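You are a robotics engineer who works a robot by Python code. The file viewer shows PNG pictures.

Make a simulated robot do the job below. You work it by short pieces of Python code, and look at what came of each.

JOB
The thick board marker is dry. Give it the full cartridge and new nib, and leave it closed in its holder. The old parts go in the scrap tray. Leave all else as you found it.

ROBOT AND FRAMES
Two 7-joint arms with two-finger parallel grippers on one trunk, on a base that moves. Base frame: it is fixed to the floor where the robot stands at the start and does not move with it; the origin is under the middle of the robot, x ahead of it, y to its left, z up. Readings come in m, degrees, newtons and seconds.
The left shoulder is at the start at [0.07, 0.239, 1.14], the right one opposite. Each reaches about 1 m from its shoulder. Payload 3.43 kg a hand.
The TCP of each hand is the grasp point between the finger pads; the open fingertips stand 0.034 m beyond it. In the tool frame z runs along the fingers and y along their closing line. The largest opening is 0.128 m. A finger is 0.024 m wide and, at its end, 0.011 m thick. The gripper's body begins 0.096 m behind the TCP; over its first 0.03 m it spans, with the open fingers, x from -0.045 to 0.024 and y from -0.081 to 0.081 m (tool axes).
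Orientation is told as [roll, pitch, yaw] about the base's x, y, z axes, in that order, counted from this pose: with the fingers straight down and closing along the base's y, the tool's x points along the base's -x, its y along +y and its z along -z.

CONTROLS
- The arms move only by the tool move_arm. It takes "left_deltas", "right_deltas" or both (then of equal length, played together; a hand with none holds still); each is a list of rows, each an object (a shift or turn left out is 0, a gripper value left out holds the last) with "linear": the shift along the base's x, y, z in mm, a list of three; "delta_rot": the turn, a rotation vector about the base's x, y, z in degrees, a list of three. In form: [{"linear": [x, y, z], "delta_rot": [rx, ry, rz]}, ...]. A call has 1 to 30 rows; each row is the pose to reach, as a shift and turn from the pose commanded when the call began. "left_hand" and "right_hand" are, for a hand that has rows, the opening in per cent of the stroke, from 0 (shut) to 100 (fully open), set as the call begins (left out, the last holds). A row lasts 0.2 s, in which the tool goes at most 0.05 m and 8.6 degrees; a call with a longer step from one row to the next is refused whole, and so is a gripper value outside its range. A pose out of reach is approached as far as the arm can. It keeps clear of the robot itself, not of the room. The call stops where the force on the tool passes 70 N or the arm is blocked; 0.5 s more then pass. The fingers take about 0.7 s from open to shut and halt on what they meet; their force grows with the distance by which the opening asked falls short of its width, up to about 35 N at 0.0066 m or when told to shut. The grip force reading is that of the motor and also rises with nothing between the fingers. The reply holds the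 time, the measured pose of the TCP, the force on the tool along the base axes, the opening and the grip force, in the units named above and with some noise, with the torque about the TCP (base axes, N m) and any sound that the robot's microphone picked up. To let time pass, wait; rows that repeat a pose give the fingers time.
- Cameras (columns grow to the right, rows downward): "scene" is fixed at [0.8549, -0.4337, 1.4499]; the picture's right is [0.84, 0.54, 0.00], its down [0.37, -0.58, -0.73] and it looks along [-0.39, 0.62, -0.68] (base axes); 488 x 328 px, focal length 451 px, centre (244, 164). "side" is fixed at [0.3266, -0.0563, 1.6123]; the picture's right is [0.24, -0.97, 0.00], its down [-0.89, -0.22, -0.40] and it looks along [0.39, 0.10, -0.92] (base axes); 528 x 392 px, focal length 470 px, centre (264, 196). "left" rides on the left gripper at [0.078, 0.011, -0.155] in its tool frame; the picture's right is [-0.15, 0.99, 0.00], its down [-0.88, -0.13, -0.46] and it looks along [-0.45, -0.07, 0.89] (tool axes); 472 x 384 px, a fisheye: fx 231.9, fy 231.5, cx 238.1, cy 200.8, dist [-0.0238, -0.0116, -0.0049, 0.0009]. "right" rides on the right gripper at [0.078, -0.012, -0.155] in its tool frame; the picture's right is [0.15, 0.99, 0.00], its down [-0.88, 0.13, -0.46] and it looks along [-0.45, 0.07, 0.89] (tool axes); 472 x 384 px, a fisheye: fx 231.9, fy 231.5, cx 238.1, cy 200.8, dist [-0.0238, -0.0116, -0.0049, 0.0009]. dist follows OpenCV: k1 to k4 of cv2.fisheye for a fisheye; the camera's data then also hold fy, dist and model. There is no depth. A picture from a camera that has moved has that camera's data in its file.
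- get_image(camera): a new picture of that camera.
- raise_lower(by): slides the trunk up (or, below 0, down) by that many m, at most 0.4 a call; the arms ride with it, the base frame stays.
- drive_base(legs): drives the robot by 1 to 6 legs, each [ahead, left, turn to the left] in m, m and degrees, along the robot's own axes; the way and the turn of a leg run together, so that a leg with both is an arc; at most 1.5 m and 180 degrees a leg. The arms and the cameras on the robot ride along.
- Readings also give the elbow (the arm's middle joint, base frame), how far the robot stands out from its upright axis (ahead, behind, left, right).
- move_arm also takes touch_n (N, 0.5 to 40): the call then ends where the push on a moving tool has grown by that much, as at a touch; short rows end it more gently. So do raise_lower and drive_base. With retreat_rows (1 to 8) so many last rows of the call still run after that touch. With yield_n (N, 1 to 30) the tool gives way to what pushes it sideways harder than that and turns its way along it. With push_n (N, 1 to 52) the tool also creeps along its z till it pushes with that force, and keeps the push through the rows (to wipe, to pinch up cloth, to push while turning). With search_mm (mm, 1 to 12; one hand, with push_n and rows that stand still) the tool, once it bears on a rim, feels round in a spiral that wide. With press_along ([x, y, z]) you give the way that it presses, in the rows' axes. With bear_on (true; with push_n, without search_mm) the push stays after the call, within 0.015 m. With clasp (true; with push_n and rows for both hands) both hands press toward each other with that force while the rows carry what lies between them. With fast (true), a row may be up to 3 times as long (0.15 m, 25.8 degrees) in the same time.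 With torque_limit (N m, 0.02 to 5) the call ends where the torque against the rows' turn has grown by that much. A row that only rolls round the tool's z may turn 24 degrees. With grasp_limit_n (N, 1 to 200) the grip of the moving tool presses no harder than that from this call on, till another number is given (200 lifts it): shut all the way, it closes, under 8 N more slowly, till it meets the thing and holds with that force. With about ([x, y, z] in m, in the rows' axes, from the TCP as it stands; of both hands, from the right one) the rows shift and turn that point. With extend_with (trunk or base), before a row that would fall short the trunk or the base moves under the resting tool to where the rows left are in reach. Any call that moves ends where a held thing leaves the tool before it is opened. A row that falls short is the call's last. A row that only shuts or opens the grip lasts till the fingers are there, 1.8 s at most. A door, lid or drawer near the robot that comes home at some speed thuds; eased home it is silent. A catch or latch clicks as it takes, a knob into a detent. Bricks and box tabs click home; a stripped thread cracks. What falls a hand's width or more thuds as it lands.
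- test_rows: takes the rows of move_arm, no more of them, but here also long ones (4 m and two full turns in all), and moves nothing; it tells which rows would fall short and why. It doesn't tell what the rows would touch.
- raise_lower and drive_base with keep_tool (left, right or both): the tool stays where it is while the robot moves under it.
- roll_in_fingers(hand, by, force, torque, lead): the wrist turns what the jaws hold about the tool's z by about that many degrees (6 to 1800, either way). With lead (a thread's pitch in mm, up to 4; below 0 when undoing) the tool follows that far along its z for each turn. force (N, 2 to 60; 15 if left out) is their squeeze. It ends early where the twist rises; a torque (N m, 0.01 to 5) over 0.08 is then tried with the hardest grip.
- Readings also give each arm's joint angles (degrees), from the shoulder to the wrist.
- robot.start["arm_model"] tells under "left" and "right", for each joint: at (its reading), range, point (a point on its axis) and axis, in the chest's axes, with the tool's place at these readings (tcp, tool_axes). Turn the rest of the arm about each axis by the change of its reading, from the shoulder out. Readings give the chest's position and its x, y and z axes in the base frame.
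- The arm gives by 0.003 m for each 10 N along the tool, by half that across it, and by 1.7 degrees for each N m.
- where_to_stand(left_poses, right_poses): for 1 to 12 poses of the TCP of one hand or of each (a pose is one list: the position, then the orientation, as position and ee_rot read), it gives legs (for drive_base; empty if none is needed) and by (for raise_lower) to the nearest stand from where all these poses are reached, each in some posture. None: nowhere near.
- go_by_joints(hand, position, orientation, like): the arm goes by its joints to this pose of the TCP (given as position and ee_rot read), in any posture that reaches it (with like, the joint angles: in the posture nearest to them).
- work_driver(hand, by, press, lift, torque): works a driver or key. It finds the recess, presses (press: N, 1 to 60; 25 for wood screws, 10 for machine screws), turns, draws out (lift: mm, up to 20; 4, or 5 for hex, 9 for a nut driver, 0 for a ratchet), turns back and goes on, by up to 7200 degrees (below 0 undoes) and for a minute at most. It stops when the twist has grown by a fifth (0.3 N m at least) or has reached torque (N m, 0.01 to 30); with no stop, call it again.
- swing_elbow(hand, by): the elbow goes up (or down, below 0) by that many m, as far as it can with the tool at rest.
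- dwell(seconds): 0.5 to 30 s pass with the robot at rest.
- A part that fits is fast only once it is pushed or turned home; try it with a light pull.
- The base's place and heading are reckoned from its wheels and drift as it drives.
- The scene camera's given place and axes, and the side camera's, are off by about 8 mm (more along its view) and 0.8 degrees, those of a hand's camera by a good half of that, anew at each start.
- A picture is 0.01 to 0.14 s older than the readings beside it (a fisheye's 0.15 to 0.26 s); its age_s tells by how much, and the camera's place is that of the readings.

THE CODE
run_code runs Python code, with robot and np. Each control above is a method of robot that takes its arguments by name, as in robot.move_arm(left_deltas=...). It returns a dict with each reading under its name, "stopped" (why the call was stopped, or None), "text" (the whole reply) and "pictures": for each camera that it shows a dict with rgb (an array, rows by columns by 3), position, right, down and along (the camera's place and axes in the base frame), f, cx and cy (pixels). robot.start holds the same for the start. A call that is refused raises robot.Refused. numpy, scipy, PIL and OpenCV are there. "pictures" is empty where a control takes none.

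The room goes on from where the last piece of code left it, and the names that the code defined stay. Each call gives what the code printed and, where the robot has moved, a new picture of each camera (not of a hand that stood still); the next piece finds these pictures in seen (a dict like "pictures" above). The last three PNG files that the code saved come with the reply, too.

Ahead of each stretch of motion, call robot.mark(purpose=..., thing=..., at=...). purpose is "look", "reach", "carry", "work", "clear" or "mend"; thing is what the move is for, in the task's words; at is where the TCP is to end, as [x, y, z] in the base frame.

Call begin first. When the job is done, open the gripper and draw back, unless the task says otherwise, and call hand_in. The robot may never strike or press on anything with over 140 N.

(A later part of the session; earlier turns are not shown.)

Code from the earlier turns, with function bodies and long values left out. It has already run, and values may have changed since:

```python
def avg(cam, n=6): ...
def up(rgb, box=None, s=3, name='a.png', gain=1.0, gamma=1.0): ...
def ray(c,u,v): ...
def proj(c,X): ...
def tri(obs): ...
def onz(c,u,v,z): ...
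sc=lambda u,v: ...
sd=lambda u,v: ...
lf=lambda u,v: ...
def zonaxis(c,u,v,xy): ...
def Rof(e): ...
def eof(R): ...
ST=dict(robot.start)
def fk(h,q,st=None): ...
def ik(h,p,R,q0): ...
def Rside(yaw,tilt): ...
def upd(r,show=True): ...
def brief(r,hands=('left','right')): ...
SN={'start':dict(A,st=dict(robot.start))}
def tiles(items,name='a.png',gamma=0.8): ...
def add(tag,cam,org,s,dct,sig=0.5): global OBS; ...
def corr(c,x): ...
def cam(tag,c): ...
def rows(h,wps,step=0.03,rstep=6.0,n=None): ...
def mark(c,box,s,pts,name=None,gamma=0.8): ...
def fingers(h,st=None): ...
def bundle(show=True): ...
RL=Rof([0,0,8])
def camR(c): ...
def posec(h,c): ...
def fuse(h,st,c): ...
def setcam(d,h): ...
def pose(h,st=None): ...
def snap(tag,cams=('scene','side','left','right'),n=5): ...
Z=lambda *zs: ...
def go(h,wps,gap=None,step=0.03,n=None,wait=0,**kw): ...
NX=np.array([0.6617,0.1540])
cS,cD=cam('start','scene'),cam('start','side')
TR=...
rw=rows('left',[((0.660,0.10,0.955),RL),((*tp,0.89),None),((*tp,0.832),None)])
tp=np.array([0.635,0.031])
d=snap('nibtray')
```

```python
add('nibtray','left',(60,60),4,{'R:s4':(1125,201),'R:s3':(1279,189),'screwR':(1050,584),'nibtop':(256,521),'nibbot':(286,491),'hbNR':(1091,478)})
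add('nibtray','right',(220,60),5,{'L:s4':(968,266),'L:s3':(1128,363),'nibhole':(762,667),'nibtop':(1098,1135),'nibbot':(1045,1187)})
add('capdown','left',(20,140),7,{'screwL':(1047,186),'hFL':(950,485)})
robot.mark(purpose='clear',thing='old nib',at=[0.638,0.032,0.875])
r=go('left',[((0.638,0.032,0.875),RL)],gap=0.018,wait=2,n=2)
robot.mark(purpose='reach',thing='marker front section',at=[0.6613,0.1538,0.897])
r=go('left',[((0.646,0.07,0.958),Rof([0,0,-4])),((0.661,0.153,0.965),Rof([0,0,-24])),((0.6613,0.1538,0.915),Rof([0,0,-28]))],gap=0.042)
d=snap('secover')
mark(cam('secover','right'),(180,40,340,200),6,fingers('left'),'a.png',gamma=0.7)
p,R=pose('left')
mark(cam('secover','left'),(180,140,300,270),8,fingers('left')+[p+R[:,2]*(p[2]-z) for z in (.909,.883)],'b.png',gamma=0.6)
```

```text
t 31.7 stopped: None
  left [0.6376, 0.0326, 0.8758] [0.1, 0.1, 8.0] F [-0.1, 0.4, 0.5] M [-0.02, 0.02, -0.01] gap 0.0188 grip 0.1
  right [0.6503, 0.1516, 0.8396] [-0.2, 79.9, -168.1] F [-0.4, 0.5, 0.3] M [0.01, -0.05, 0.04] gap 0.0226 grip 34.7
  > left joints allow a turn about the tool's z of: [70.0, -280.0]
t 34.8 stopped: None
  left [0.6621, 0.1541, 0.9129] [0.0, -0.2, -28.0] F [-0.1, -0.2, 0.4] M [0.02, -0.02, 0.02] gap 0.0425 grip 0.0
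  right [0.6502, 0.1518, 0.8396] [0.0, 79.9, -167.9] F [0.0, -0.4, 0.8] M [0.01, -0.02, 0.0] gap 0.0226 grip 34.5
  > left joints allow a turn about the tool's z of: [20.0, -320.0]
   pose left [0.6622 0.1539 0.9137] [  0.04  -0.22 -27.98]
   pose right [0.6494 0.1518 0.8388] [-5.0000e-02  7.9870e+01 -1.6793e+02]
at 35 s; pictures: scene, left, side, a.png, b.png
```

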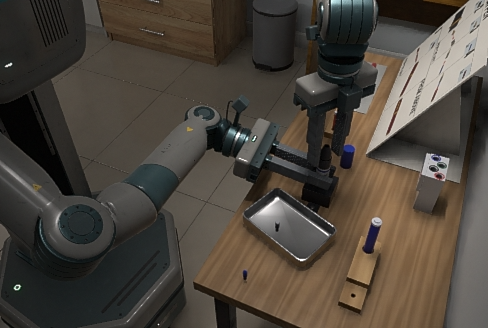

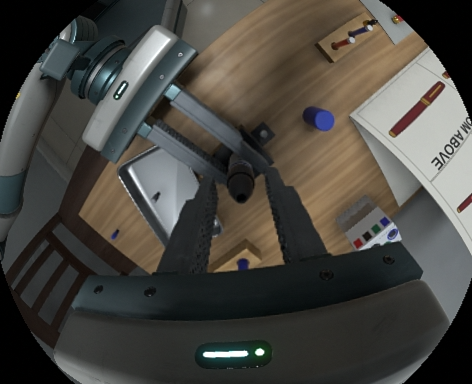

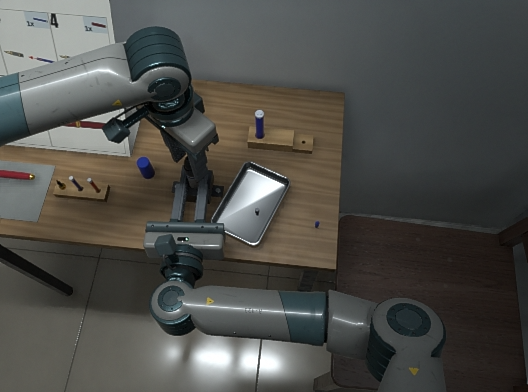

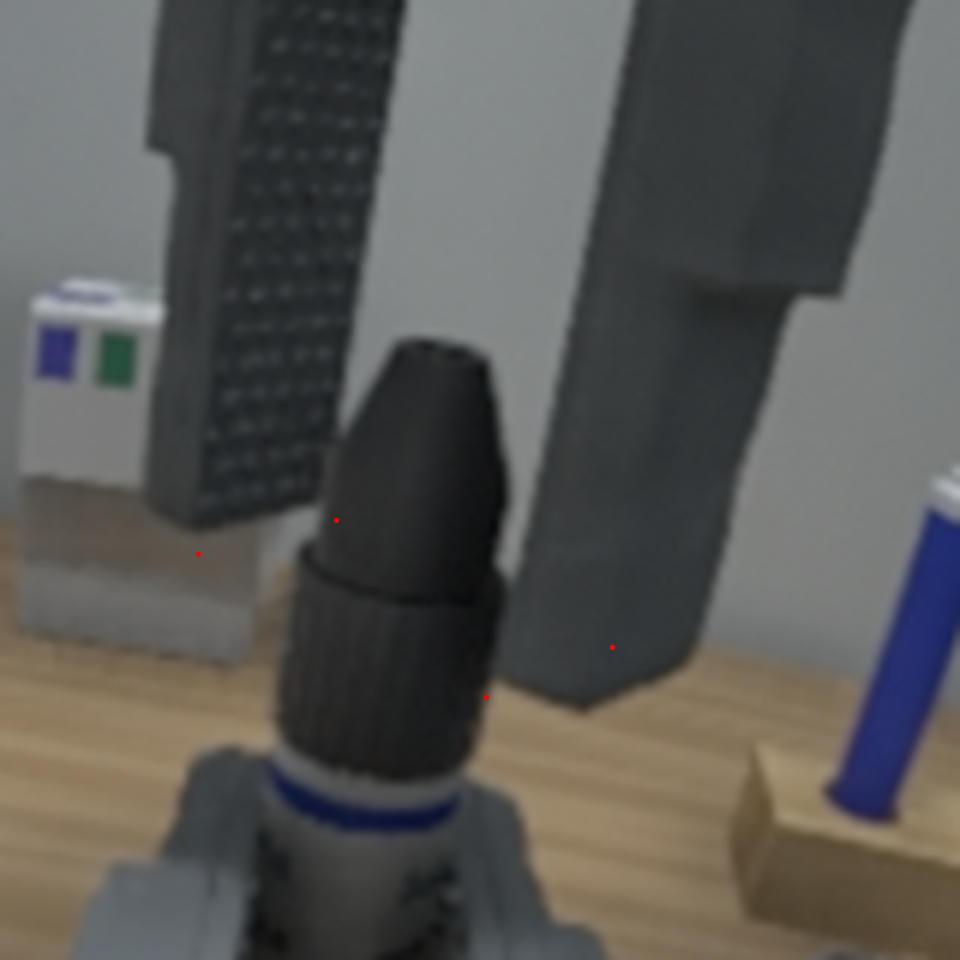

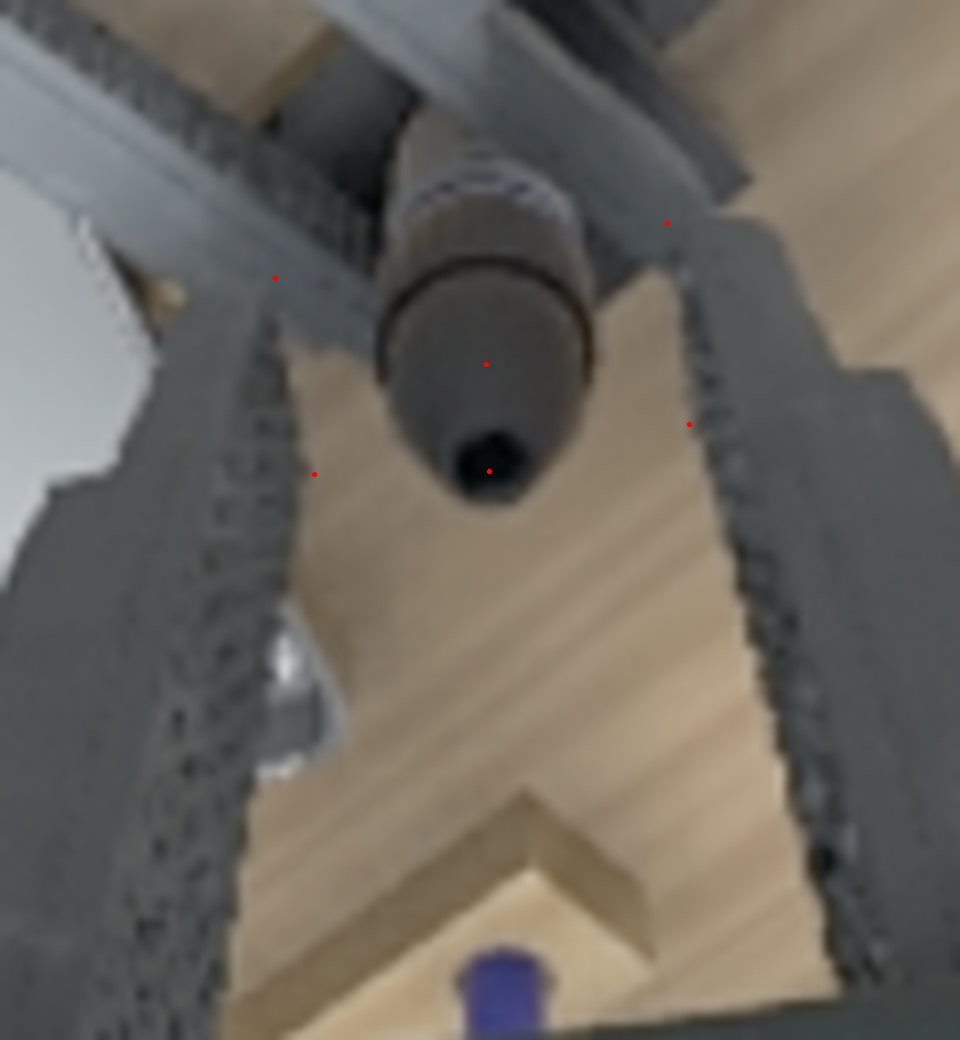

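```python
def twist(ang,dz,per=20.,dxy=(0,0)):
    n=int(np.ceil(abs(ang)/per))
    ax=-pose('left')[1][:,2]
    return [dict(linear=[dxy[0]*(i+1)/n,dxy[1]*(i+1)/n,dz*(i+1)/n],delta_rot=(np.array([0,0,1.])*ang*(i+1)/n).tolist()) for i in range(n)]
r=brief(robot.move_arm(left_deltas=[dict(linear=[-0.2,0.1,-9]),dict(linear=[-0.4,0.2,-16.5])],left_hand=27))
robot.mark(purpose='work',thing='marker front section',at=[0.6618,0.154,0.898])
r=brief(robot.move_arm(left_deltas=Z(0),left_hand=0))
d=snap('secheld')
try:
    r=brief(robot.move_arm(left_deltas=twist(216,1.2,18),torque_limit=0.6))
except robot.Refused as e: print('refused',e)
d=snap('turn1')
tiles([(SN['secheld']['right'],(190,80,310,230),6),(d['right'],(190,80,310,230),6)],'a.png',0.7)
```

```text
t 35.6 stopped: None
  left [0.6632, 0.1549, 0.8976] [0.0, -0.2, -28.0] F [0.2, 0.1, -0.9] M [0.0, -0.03, 0.0] gap 0.0342 grip 0.1
  right [0.6502, 0.1519, 0.8396] [0.2, 79.8, -167.8] F [-1.0, -0.4, 0.5] M [0.01, -0.06, 0.02] gap 0.0226 grip 35.0
  > left joints allow a turn about the tool's z of: [20.0, -320.0]
t 36.2 stopped: None
  left [0.6632, 0.155, 0.8974] [-0.1, -0.2, -28.0] F [-1.0, -1.2, 0.5] M [-0.01, 0.03, 0.02] gap 0.0247 grip 35.2
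  right [0.6503, 0.1519, 0.8396] [0.2, 79.6, -167.6] F [0.0, 0.7, 1.9] M [0.0, 0.05, 0.0] gap 0.0226 grip 34.8
  > left_mean force: [-0.26, -0.21, 0.02]
  > right_mean force: [0.5, 0.14, 0.63]
  > left joints allow a turn about the tool's z of: [20.0, -320.0]
   pose left [0.6634 0.1553 0.8975] [ -0.06  -0.2  -27.99]
   pose right [0.6495 0.152  0.8388] [ 1.5000e-01  7.9660e+01 -1.6766e+02]
t 39.3 stopped: None
  left [0.6632, 0.1548, 0.8989] [0.3, 0.1, -172.0] F [3.8, -1.2, -0.7] M [-0.08, -0.13, -0.01] gap 0.0247 grip 34.8
  right [0.6478, 0.1517, 0.8388] [1.3, 80.1, -166.5] F [-2.7, 2.0, 0.7] M [-0.02, -0.2, 0.06] gap 0.0226 grip 34.5
  > left joints allow a turn about the tool's z of: [230.0, -100.0]
   pose left [0.6618 0.1538 0.8987] [ 3.2000e-01  1.2000e-01 -1.7198e+02]
   pose right [0.6485 0.1515 0.8387] [   1.26   80.12 -166.52]
at 39 s; pictures: scene, left, side, a.png
```

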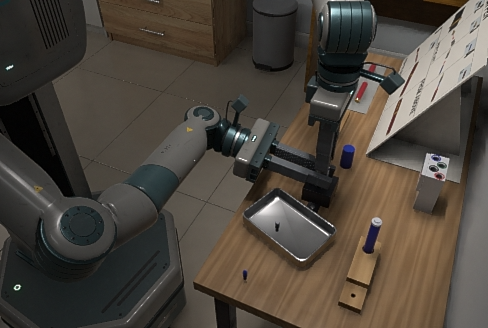

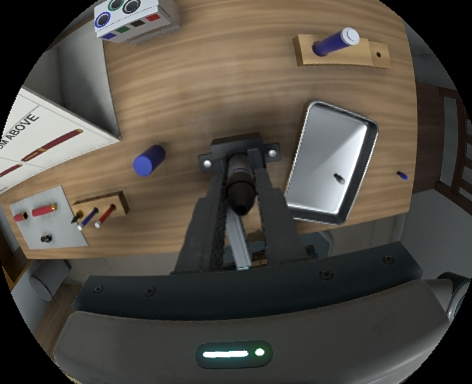

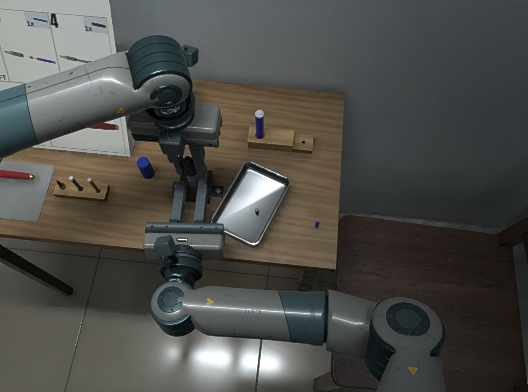

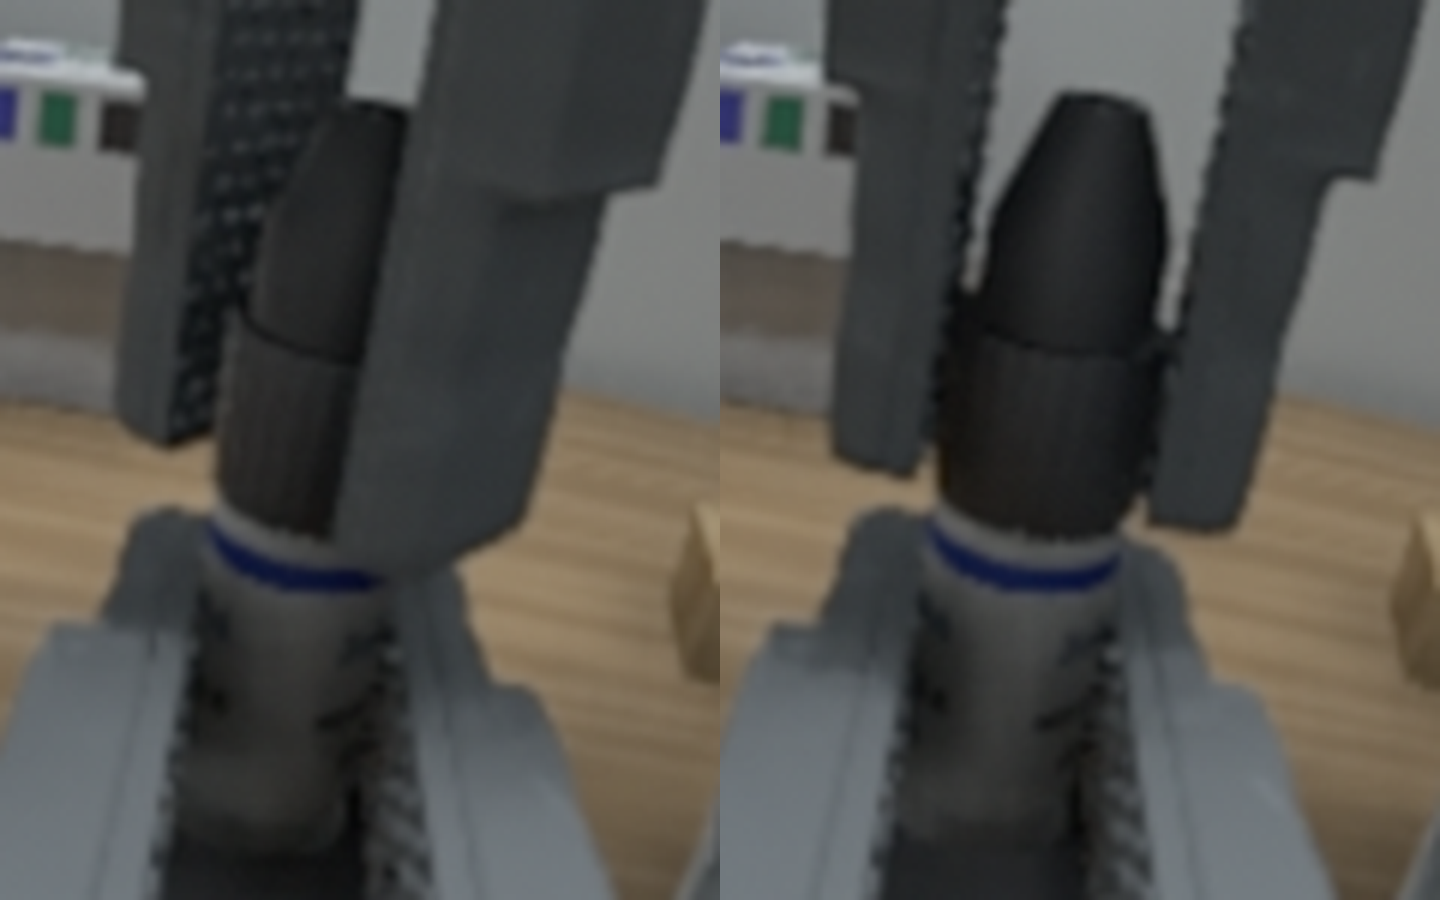

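```python
rw=twist(92,3.0,18.5); rw+= [rw[-1]]*2
r=brief(robot.move_arm(left_deltas=rw,torque_limit=0.6))
d=snap('turn2')
up(d['right']['rgb'],(190,80,310,230),6,'a.png',gamma=0.7)
```

```text
t 40.9 stopped: None
  left [0.6607, 0.1556, 0.9005] [0.5, -0.3, -79.6] F [3.3, -0.8, -3.3] M [-0.02, -0.09, 0.01] gap 0.0247 grip 35.0
  right [0.6488, 0.1514, 0.8402] [0.2, 80.2, -167.6] F [-2.4, 0.4, 5.6] M [0.04, -0.17, 0.06] gap 0.0226 grip 35.1
  > left_mean force: [3.58, -0.43, -3.93]
  > right_mean force: [-2.48, 0.69, 4.06]
  > left joints allow a turn about the tool's z of: [330.0, -10.0]
   pose left [0.6614 0.1549 0.9006] [  0.52  -0.31 -79.61]
   pose right [0.6486 0.1513 0.8399] [   0.18   80.2  -167.61]
at 41 s; pictures: scene, left, side, a.png
```

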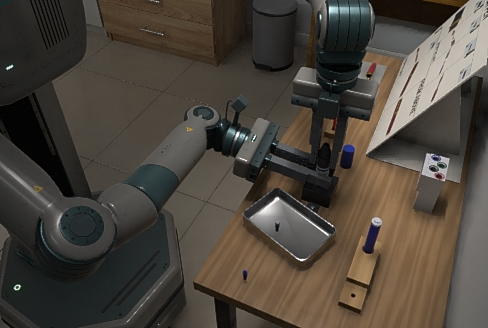

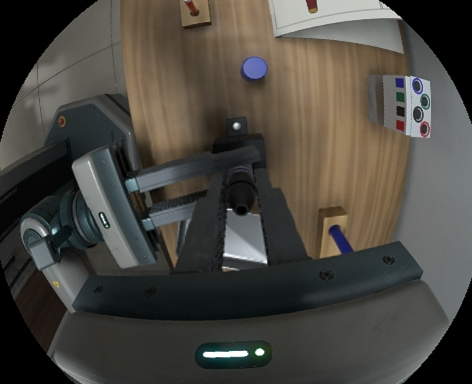

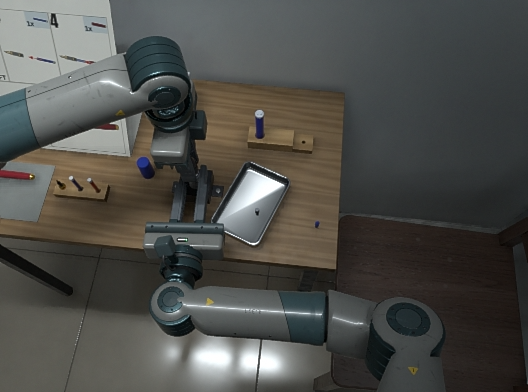

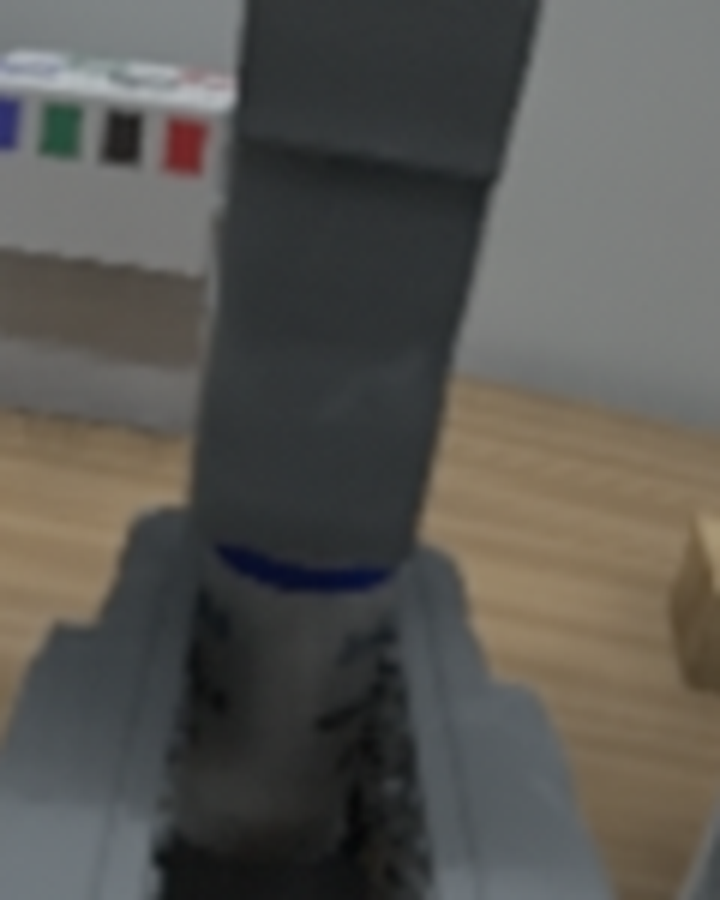

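```python
rw=Z(0)+twist(-308,-2.5,23,dxy=(-1.2,-0.4))
r=brief(robot.move_arm(left_deltas=rw,left_hand=27))
d=snap('back1')
tiles([(SN['secover']['right'],(190,80,310,230),6),(d['right'],(190,80,310,230),6)],'a.png',0.7)
p,R=pose('left')
mark(cam('back1','left'),(180,140,300,270),6,[p+R[:,2]*(p[2]-z) for z in (.9105,.8845)],'b.png',gamma=0.6)
```

```text
t 46.2 stopped: None
  left [0.6595, 0.1545, 0.8989] [0.3, -0.2, -27.9] F [0.5, 0.0, 0.4] M [-0.04, 0.02, 0.0] gap 0.0347 grip 0.0
  right [0.6502, 0.1508, 0.8389] [-0.1, 79.8, -168.0] F [-0.3, -0.9, 0.4] M [0.01, 0.0, 0.04] gap 0.0226 grip 34.9
  > left joints allow a turn about the tool's z of: [20.0, -320.0]
   pose left [0.6593 0.1546 0.8993] [  0.32  -0.22 -27.91]
   pose right [0.6498 0.1515 0.8386] [  -0.24   79.81 -168.11]
at 46 s; pictures: scene, left, side, a.png, b.png
```

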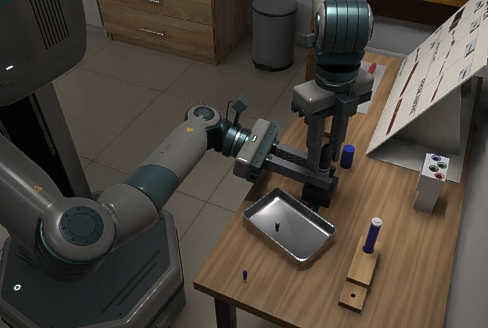

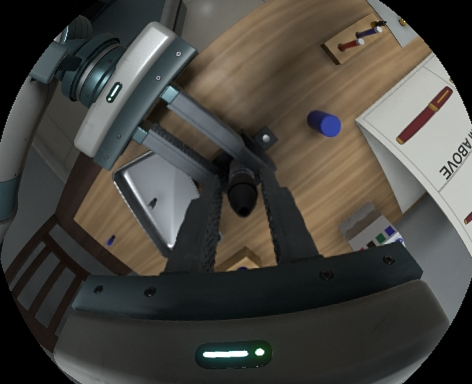

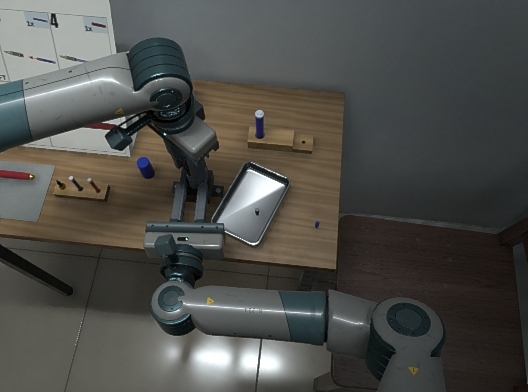

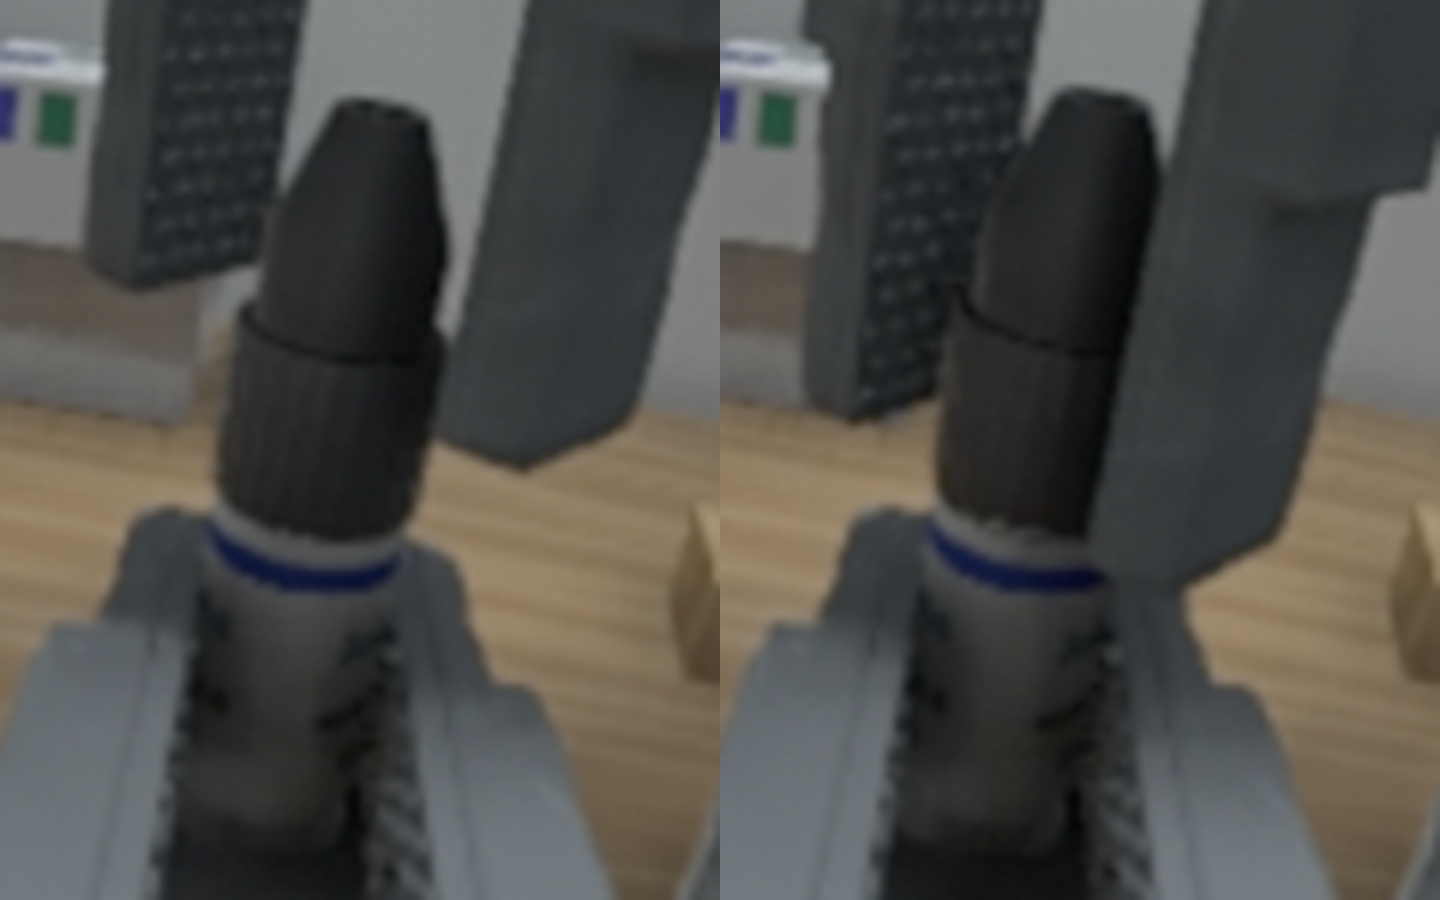

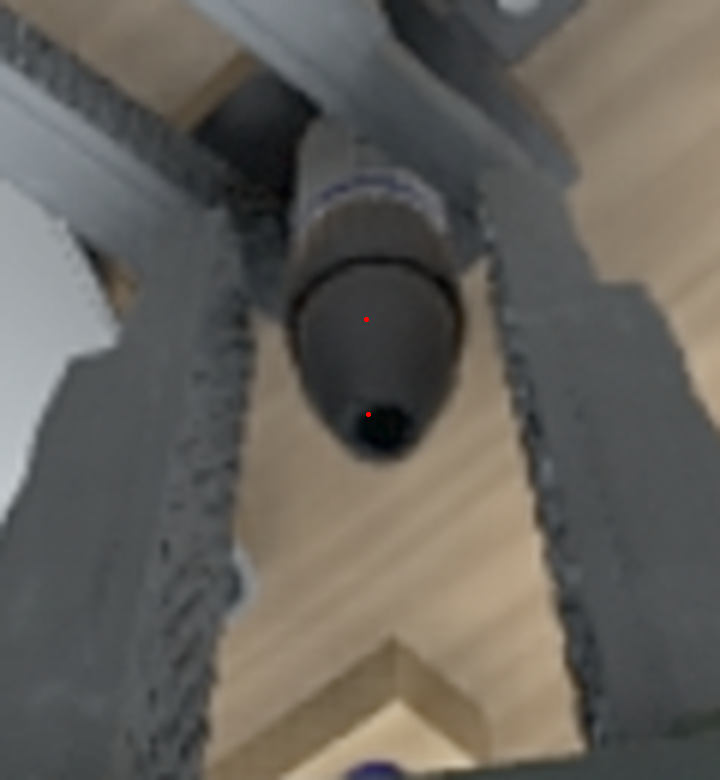

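```python
print(onz(cam('back1','left'),180+381/6,140+428/6,0.9105))
r=brief(robot.move_arm(left_deltas=[dict(linear=[1.3,0,0])],left_hand=0))
rw=twist(308,3.6,22); rw+=[rw[-1]]
r=brief(robot.move_arm(left_deltas=rw,torque_limit=0.6))
d=snap('turn3')
```

```text
[0.6616 0.1546 0.9105]
t 47.0 stopped: None
  left [0.66, 0.1553, 0.8997] [0.3, 0.1, -27.9] F [-2.8, 3.4, 0.9] M [0.12, 0.13, 0.01] gap 0.0242 grip 34.8
  right [0.6506, 0.1504, 0.839] [-1.1, 79.6, -169.2] F [2.0, -2.4, 1.3] M [0.09, 0.15, -0.03] gap 0.0226 grip 34.8
  > left joints allow a turn about the tool's z of: [20.0, -320.0]
t 50.7 stopped: None
  left [0.6616, 0.1559, 0.9019] [0.5, 0.5, -79.8] F [1.4, 5.9, -2.4] M [0.18, -0.26, -0.05] gap 0.0242 grip 35.1
  right [0.649, 0.151, 0.8384] [-3.3, 79.6, -171.2] F [-0.4, -3.1, 2.4] M [0.32, 0.16, -0.04] gap 0.0226 grip 35.0
  > left joints allow a turn about the tool's z of: [330.0, -10.0]
   pose left [0.6616 0.155  0.9021] [  0.53   0.45 -79.78]
   pose right [0.6486 0.1508 0.8385] [  -3.44   79.64 -171.32]
at 51 s; pictures: scene, right, left, side
```

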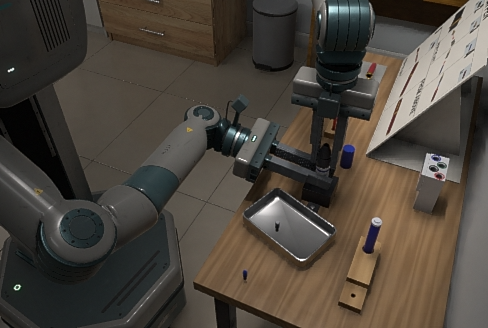

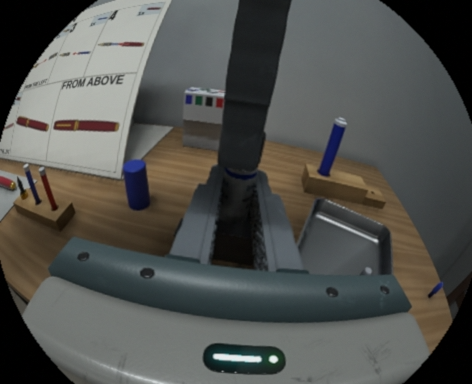

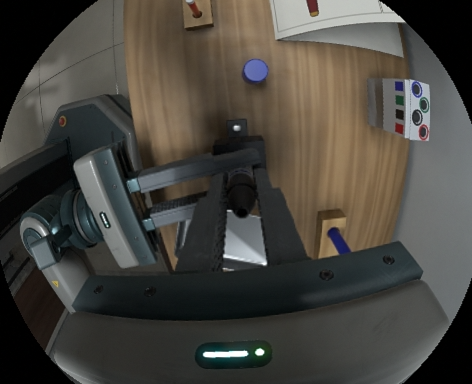

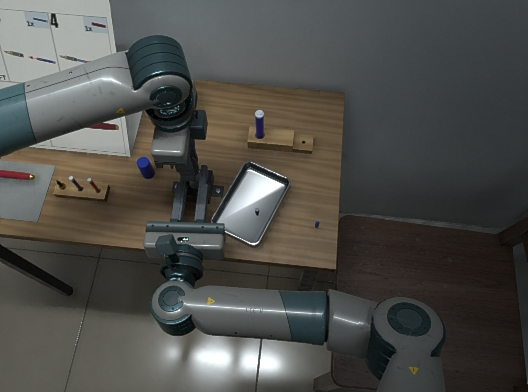

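```python
rw=Z(0)+twist(-308,-2.2,23,dxy=(-0.2,0.7))
r=brief(robot.move_arm(left_deltas=rw,left_hand=27))
d=snap('back2')
tiles([(SN['secover']['right'],(190,80,310,230),6),(d['right'],(190,80,310,230),6)],'a.png',0.7)
p,R=pose('left')
mark(cam('back2','left'),(180,140,300,270),6,[p+R[:,2]*(p[2]-z) for z in (.912,.886)],'b.png',gamma=0.6)
```

```text
t 55.4 stopped: None
  left [0.6612, 0.1555, 0.9018] [0.2, -0.3, -27.8] F [-0.3, 0.8, 0.2] M [0.01, 0.01, -0.01] gap 0.0341 grip 0.0
  right [0.6502, 0.1505, 0.8378] [-0.1, 79.8, -168.0] F [-0.3, -0.3, 1.1] M [-0.01, -0.02, -0.01] gap 0.0226 grip 35.1
  > left joints allow a turn about the tool's z of: [20.0, -320.0]
   pose left [0.6612 0.1558 0.9019] [  0.21  -0.33 -27.8 ]
   pose right [0.6494 0.1508 0.8375] [ 9.000e-02  7.977e+01 -1.678e+02]
at 55 s; pictures: scene, right, left, side, a.png, b.png
```

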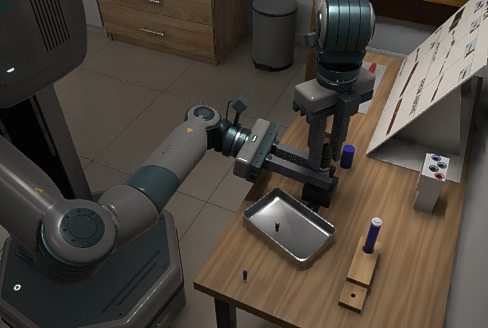

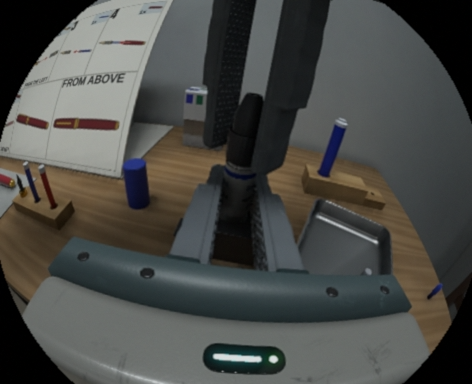

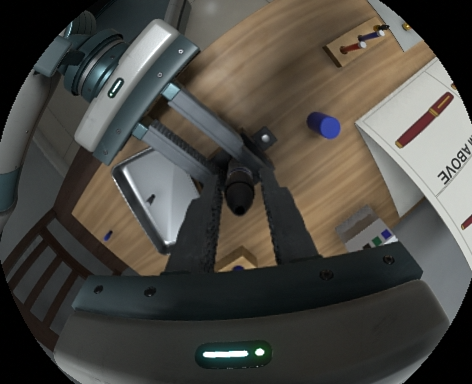

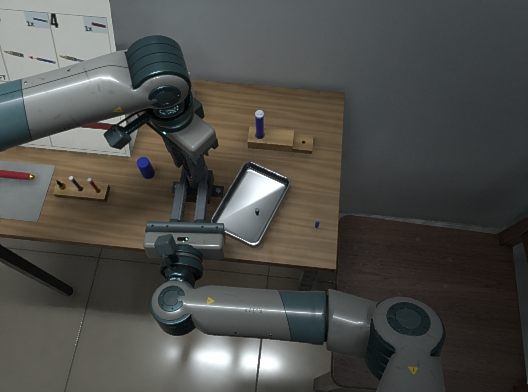

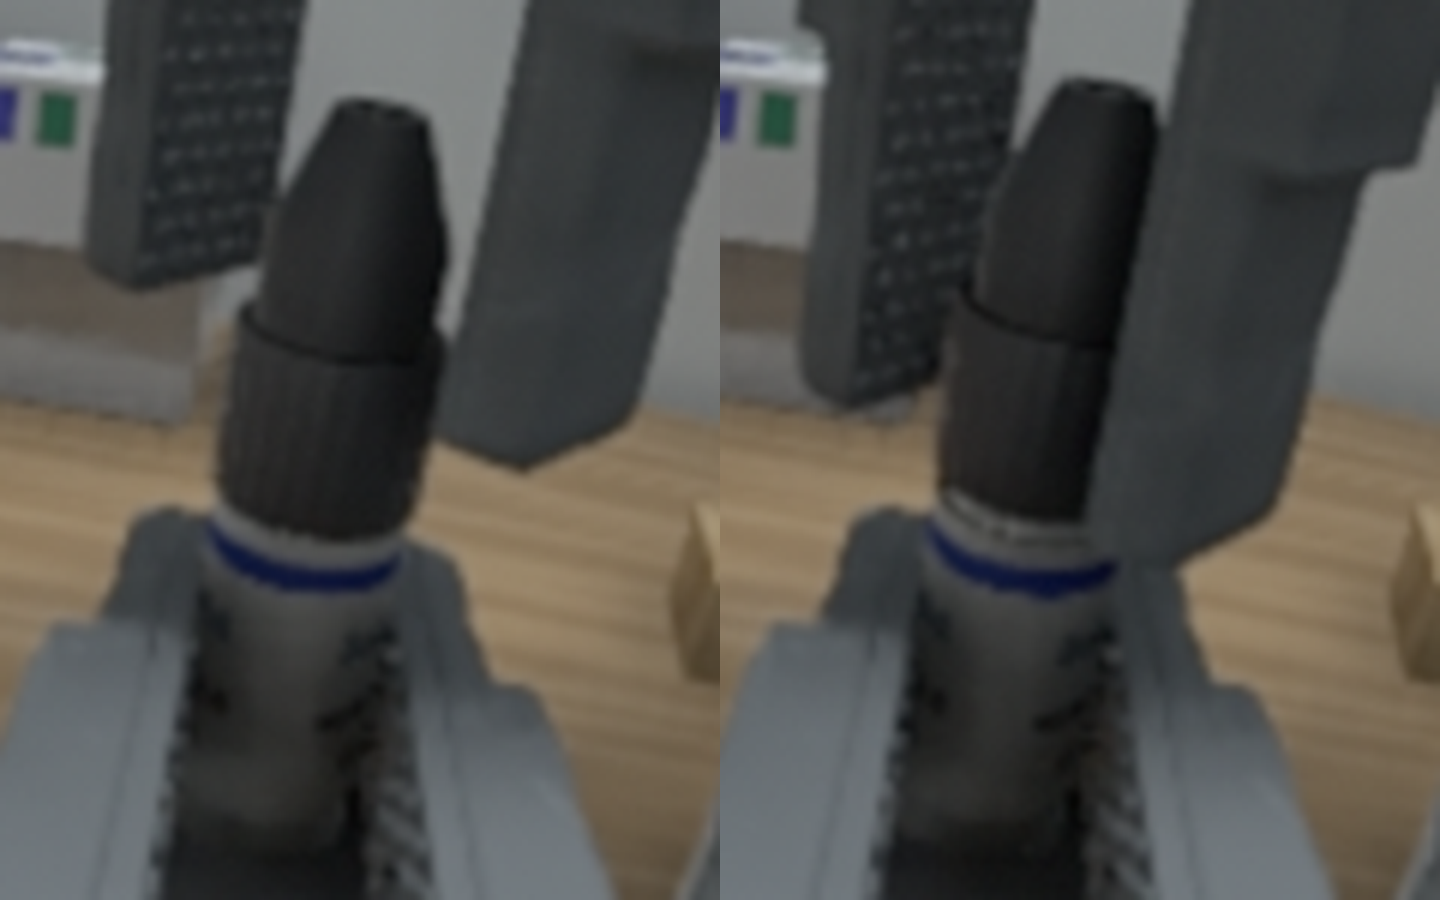

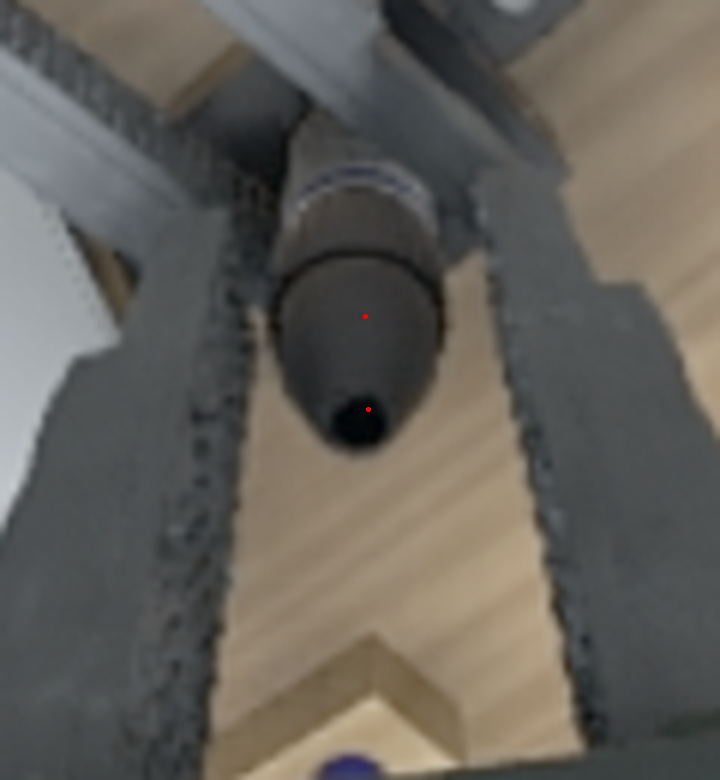

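```python
h=onz(cam('back2','left'),180+359/6,140+421/6,0.9115); print(h,pose('left')[0])
r=brief(robot.move_arm(left_deltas=[dict(linear=[0.3,-1.2,-0.8])]))
r=brief(robot.move_arm(left_deltas=Z(0),left_hand=0))
d=snap('held3')
rw=twist(308,4.5,22); rw+=[rw[-1]]*2
r=brief(robot.move_arm(left_deltas=rw,torque_limit=0.6))
d=snap('turn4')
tiles([(SN['turn3']['scene'],(300,130,350,200),12),(d['scene'],(300,130,350,200),12)],'a.png',0.6)
```

```text
[0.6619 0.1539 0.9115] [0.66118766 0.15583121 0.90189491]
t 56.0 stopped: None
  left [0.6616, 0.1528, 0.9012] [0.3, -0.4, -27.6] F [0.3, 0.5, 0.1] M [0.01, 0.01, -0.02] gap 0.0341 grip 0.0
  right [0.6502, 0.1505, 0.8378] [-0.2, 79.8, -168.1] F [-0.2, 0.4, 1.2] M [0.01, 0.05, 0.04] gap 0.0226 grip 35.1
  > left joints allow a turn about the tool's z of: [20.0, -320.0]
t 56.6 stopped: None
  left [0.6614, 0.1527, 0.9011] [0.3, -0.4, -27.6] F [1.2, 0.5, -0.2] M [0.04, -0.08, 0.0] gap 0.0246 grip 34.7
  right [0.65, 0.1504, 0.8378] [0.0, 79.9, -167.9] F [-0.1, 0.0, 1.0] M [0.0, -0.05, 0.01] gap 0.0226 grip 34.9
  > left_mean force: [0.34, 0.51, 0.29]
  > right_mean force: [-0.29, -0.15, 1.03]
  > left joints allow a turn about the tool's z of: [20.0, -320.0]
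   pose left [0.6616 0.1532 0.9007] [  0.26  -0.41 -27.65]
   pose right [0.6492 0.1507 0.8375] [   0.21   79.86 -167.69]
t 60.1 stopped: None
  left [0.6615, 0.1544, 0.9024] [0.2, -0.2, -80.0] F [2.3, 0.3, -4.4] M [-0.04, -0.24, -0.06] gap 0.0245 grip 35.1
  right [0.6486, 0.1508, 0.8403] [-1.3, 79.7, -169.3] F [-2.3, -1.4, 4.2] M [0.1, 0.09, -0.01] gap 0.0226 grip 35.1
  > left_mean force: [2.43, 0.41, -4.77]
  > right_mean force: [-2.33, -0.35, 4.43]
  > left joints allow a turn about the tool's z of: [330.0, -10.0]
   pose left [0.662  0.1542 0.9024] [  0.27  -0.2  -80.01]
   pose right [0.6483 0.1511 0.8401] [  -1.28   79.72 -169.22]
at 60 s; pictures: scene, left, side, a.png
```

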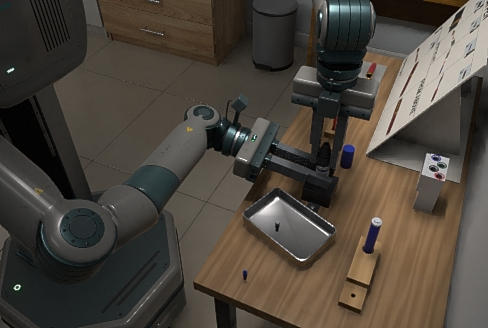

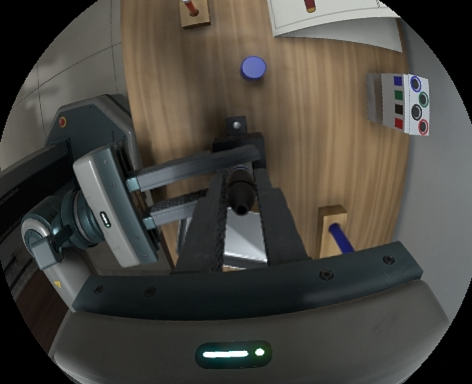

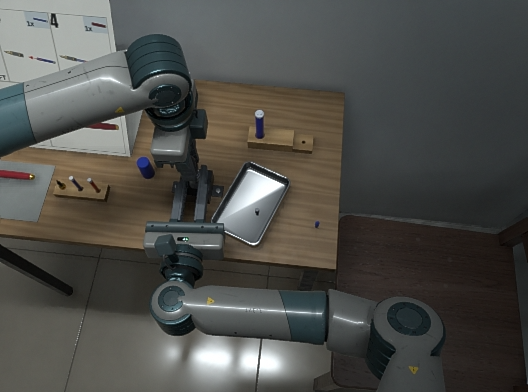

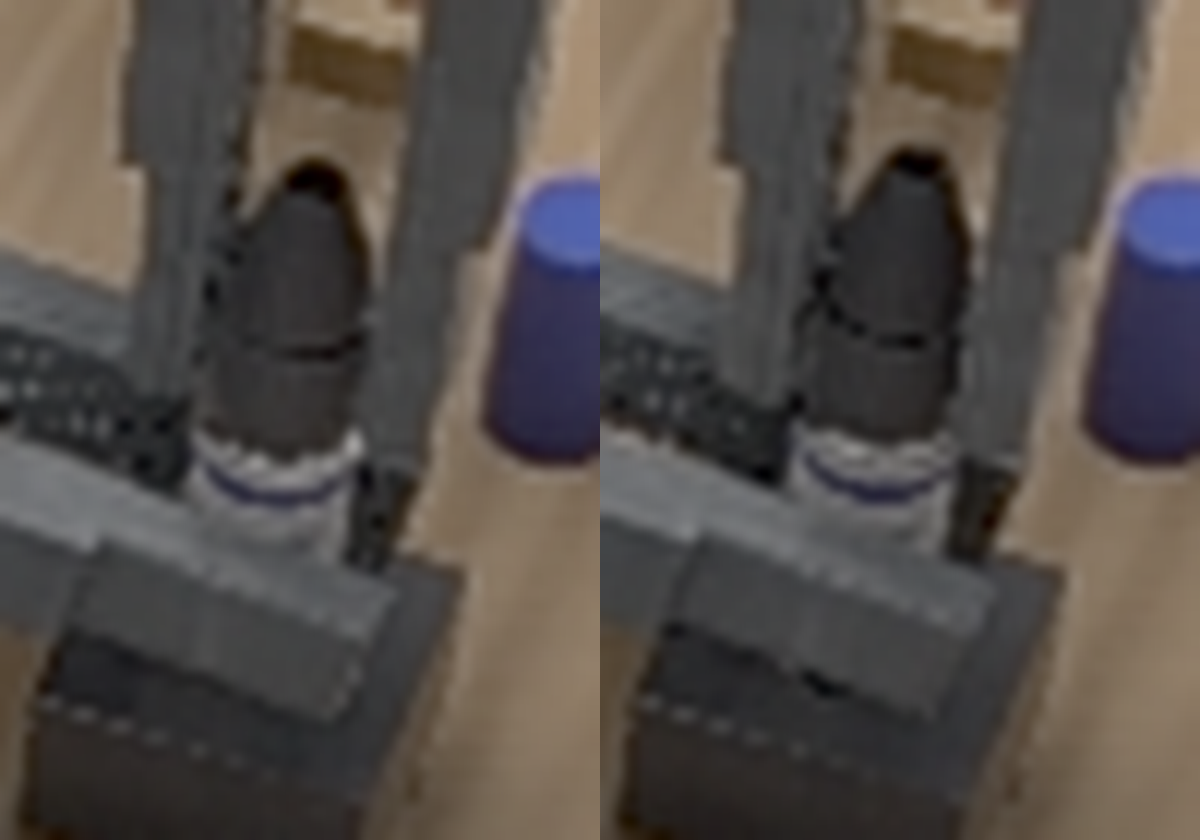

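```python
r=brief(robot.move_arm(left_deltas=Z(0)+twist(-308,-3.4,23,dxy=(0.3,0.1)),left_hand=27),('left',))
d=snap('back3')
r=brief(robot.move_arm(left_deltas=Z(0),left_hand=0),('left',))
snap('held4')
rw=twist(216,4.2,22); rw+=[rw[-1]]*2
r=brief(robot.move_arm(left_deltas=rw,torque_limit=0.6))
d=snap('turn5')
tiles([(SN['back3']['right'],(190,80,310,230),6),(d['right'],(190,80,310,230),6)],'a.png',0.7)
```

```text
t 64.9 stopped: None
  left [0.6616, 0.1552, 0.9025] [-0.1, 0.0, -27.6] F [0.6, -0.1, 0.3] M [0.01, 0.0, -0.02] gap 0.0345 grip 0.0
  > left joints allow a turn about the tool's z of: [20.0, -320.0]
   pose left [0.6618 0.1545 0.902 ] [-9.000e-02 -2.000e-02 -2.764e+01]
   pose right [0.6492 0.1507 0.8389] [-1.6000e-01  7.9740e+01 -1.6812e+02]
t 65.5 stopped: None
  left [0.6618, 0.1554, 0.9024] [-0.2, 0.0, -27.6] F [-0.9, -0.9, -0.1] M [-0.04, 0.04, -0.02] gap 0.0247 grip 35.0
  > left_mean force: [-0.19, -0.26, 0.2]
  > right_mean force: [0.1, 0.23, 0.86]
  > left joints allow a turn about the tool's z of: [20.0, -320.0]
   pose left [0.6619 0.1551 0.9023] [-1.500e-01  2.000e-02 -2.769e+01]
   pose right [0.6493 0.1508 0.8389] [   0.3    79.72 -167.72]
t 68.5 stopped: None
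  left [0.6599, 0.1547, 0.9047] [0.1, -0.1, -171.8] F [1.2, -0.1, -0.7] M [-0.04, -0.02, -0.01] gap 0.0247 grip 35.1
  right [0.6491, 0.1502, 0.8388] [0.0, 79.8, -167.9] F [-1.6, -0.5, 1.2] M [-0.05, -0.05, 0.0] gap 0.0226 grip 35.1
  > left_mean force: [1.67, -0.39, 0.3]
  > right_mean force: [-1.52, -0.01, 0.5]
  > left joints allow a turn about the tool's z of: [230.0, -100.0]
   pose left [0.6594 0.1533 0.9055] [ 1.3000e-01 -1.1000e-01 -1.7182e+02]
   pose right [0.6488 0.1507 0.8383] [ 3.0000e-02  7.9820e+01 -1.6786e+02]
at 68 s; pictures: scene, left, side, a.png
```

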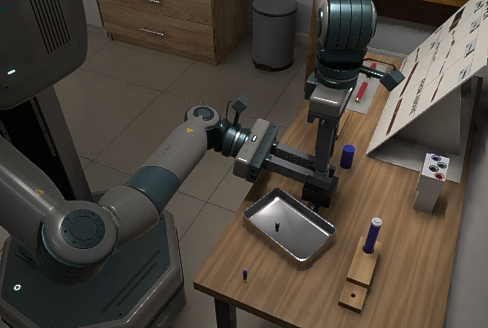

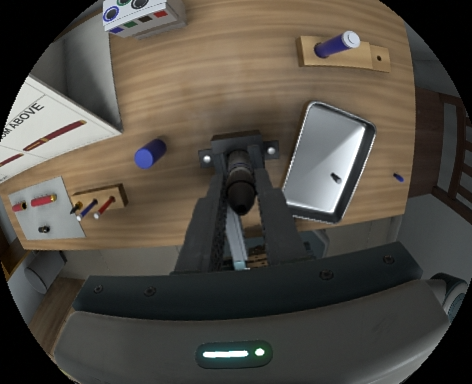

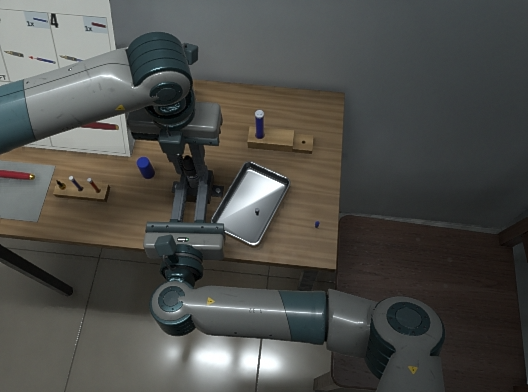

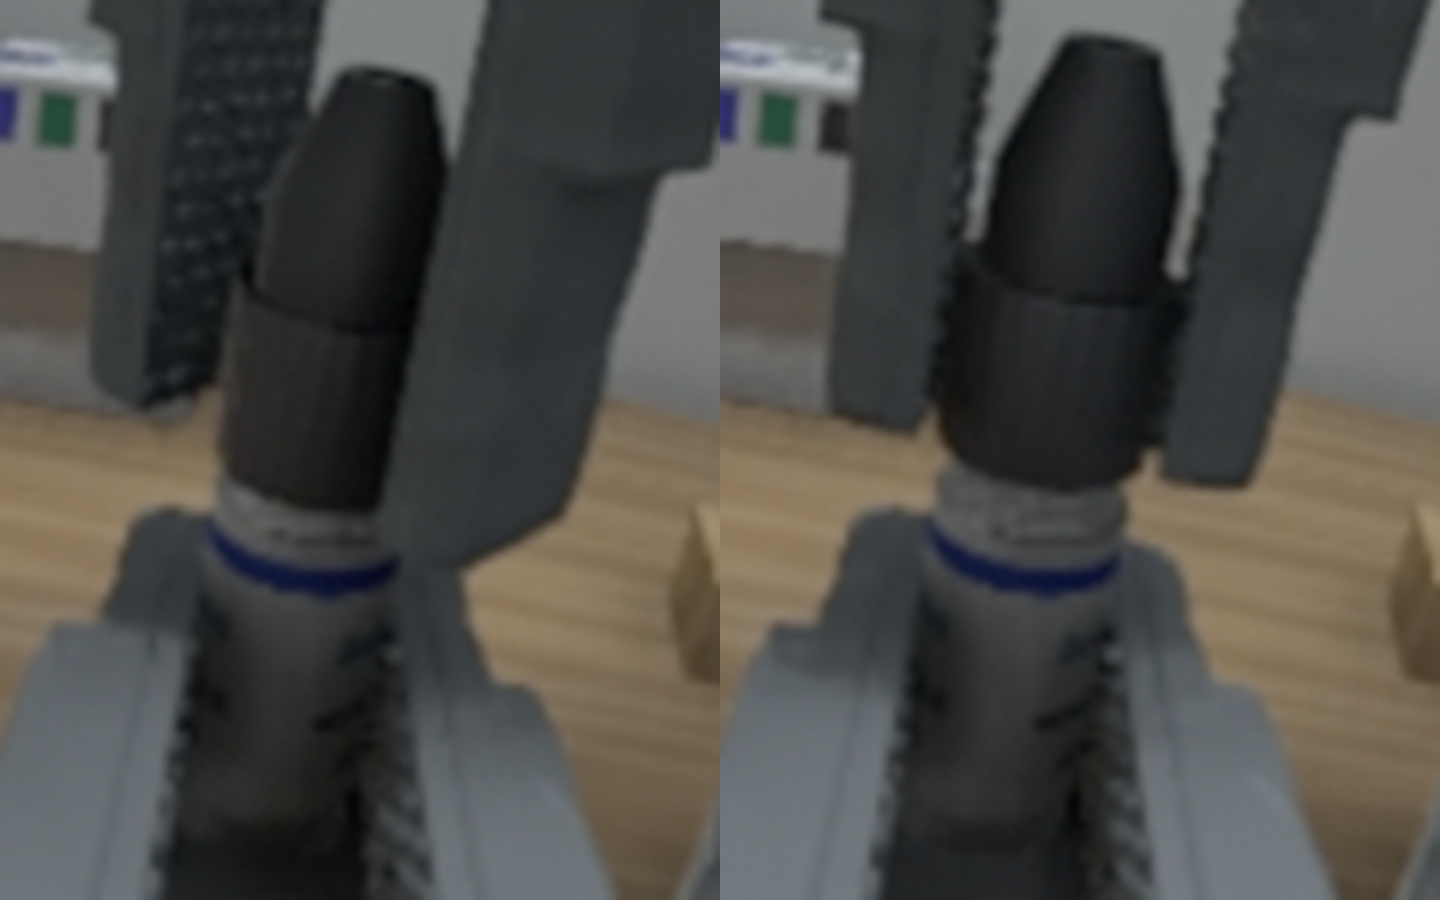

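```python
robot.mark(purpose='carry',thing='marker front section',at=[0.661,0.154,0.945])
r=brief(robot.move_arm(left_deltas=Z(5,10,15,20,25,30,35),touch_n=8))
d=snap('secup')
up(d['right']['rgb'],(190,30,320,210),7,'a.png',gamma=0.7)
up(d['left']['rgb'],(190,120,290,230),8,'b.png',gamma=0.6)
```

```text
t 70.4 stopped: None
  left [0.6606, 0.1554, 0.9421] [0.2, -0.1, -171.9] F [-0.7, -0.4, 0.4] M [-0.03, 0.01, -0.03] gap 0.0247 grip 34.3
  right [0.6496, 0.1503, 0.8388] [-0.1, 79.7, -168.0] F [-0.7, 0.6, 1.6] M [0.03, 0.01, -0.02] gap 0.0226 grip 35.3
  > left joints allow a turn about the tool's z of: [230.0, -100.0]
   pose left [0.6605 0.154  0.941 ] [ 2.2000e-01 -1.3000e-01 -1.7187e+02]
   pose right [0.6495 0.1509 0.8386] [  -0.33   79.74 -168.21]
at 70 s; pictures: scene, left, side, a.png, b.png
```

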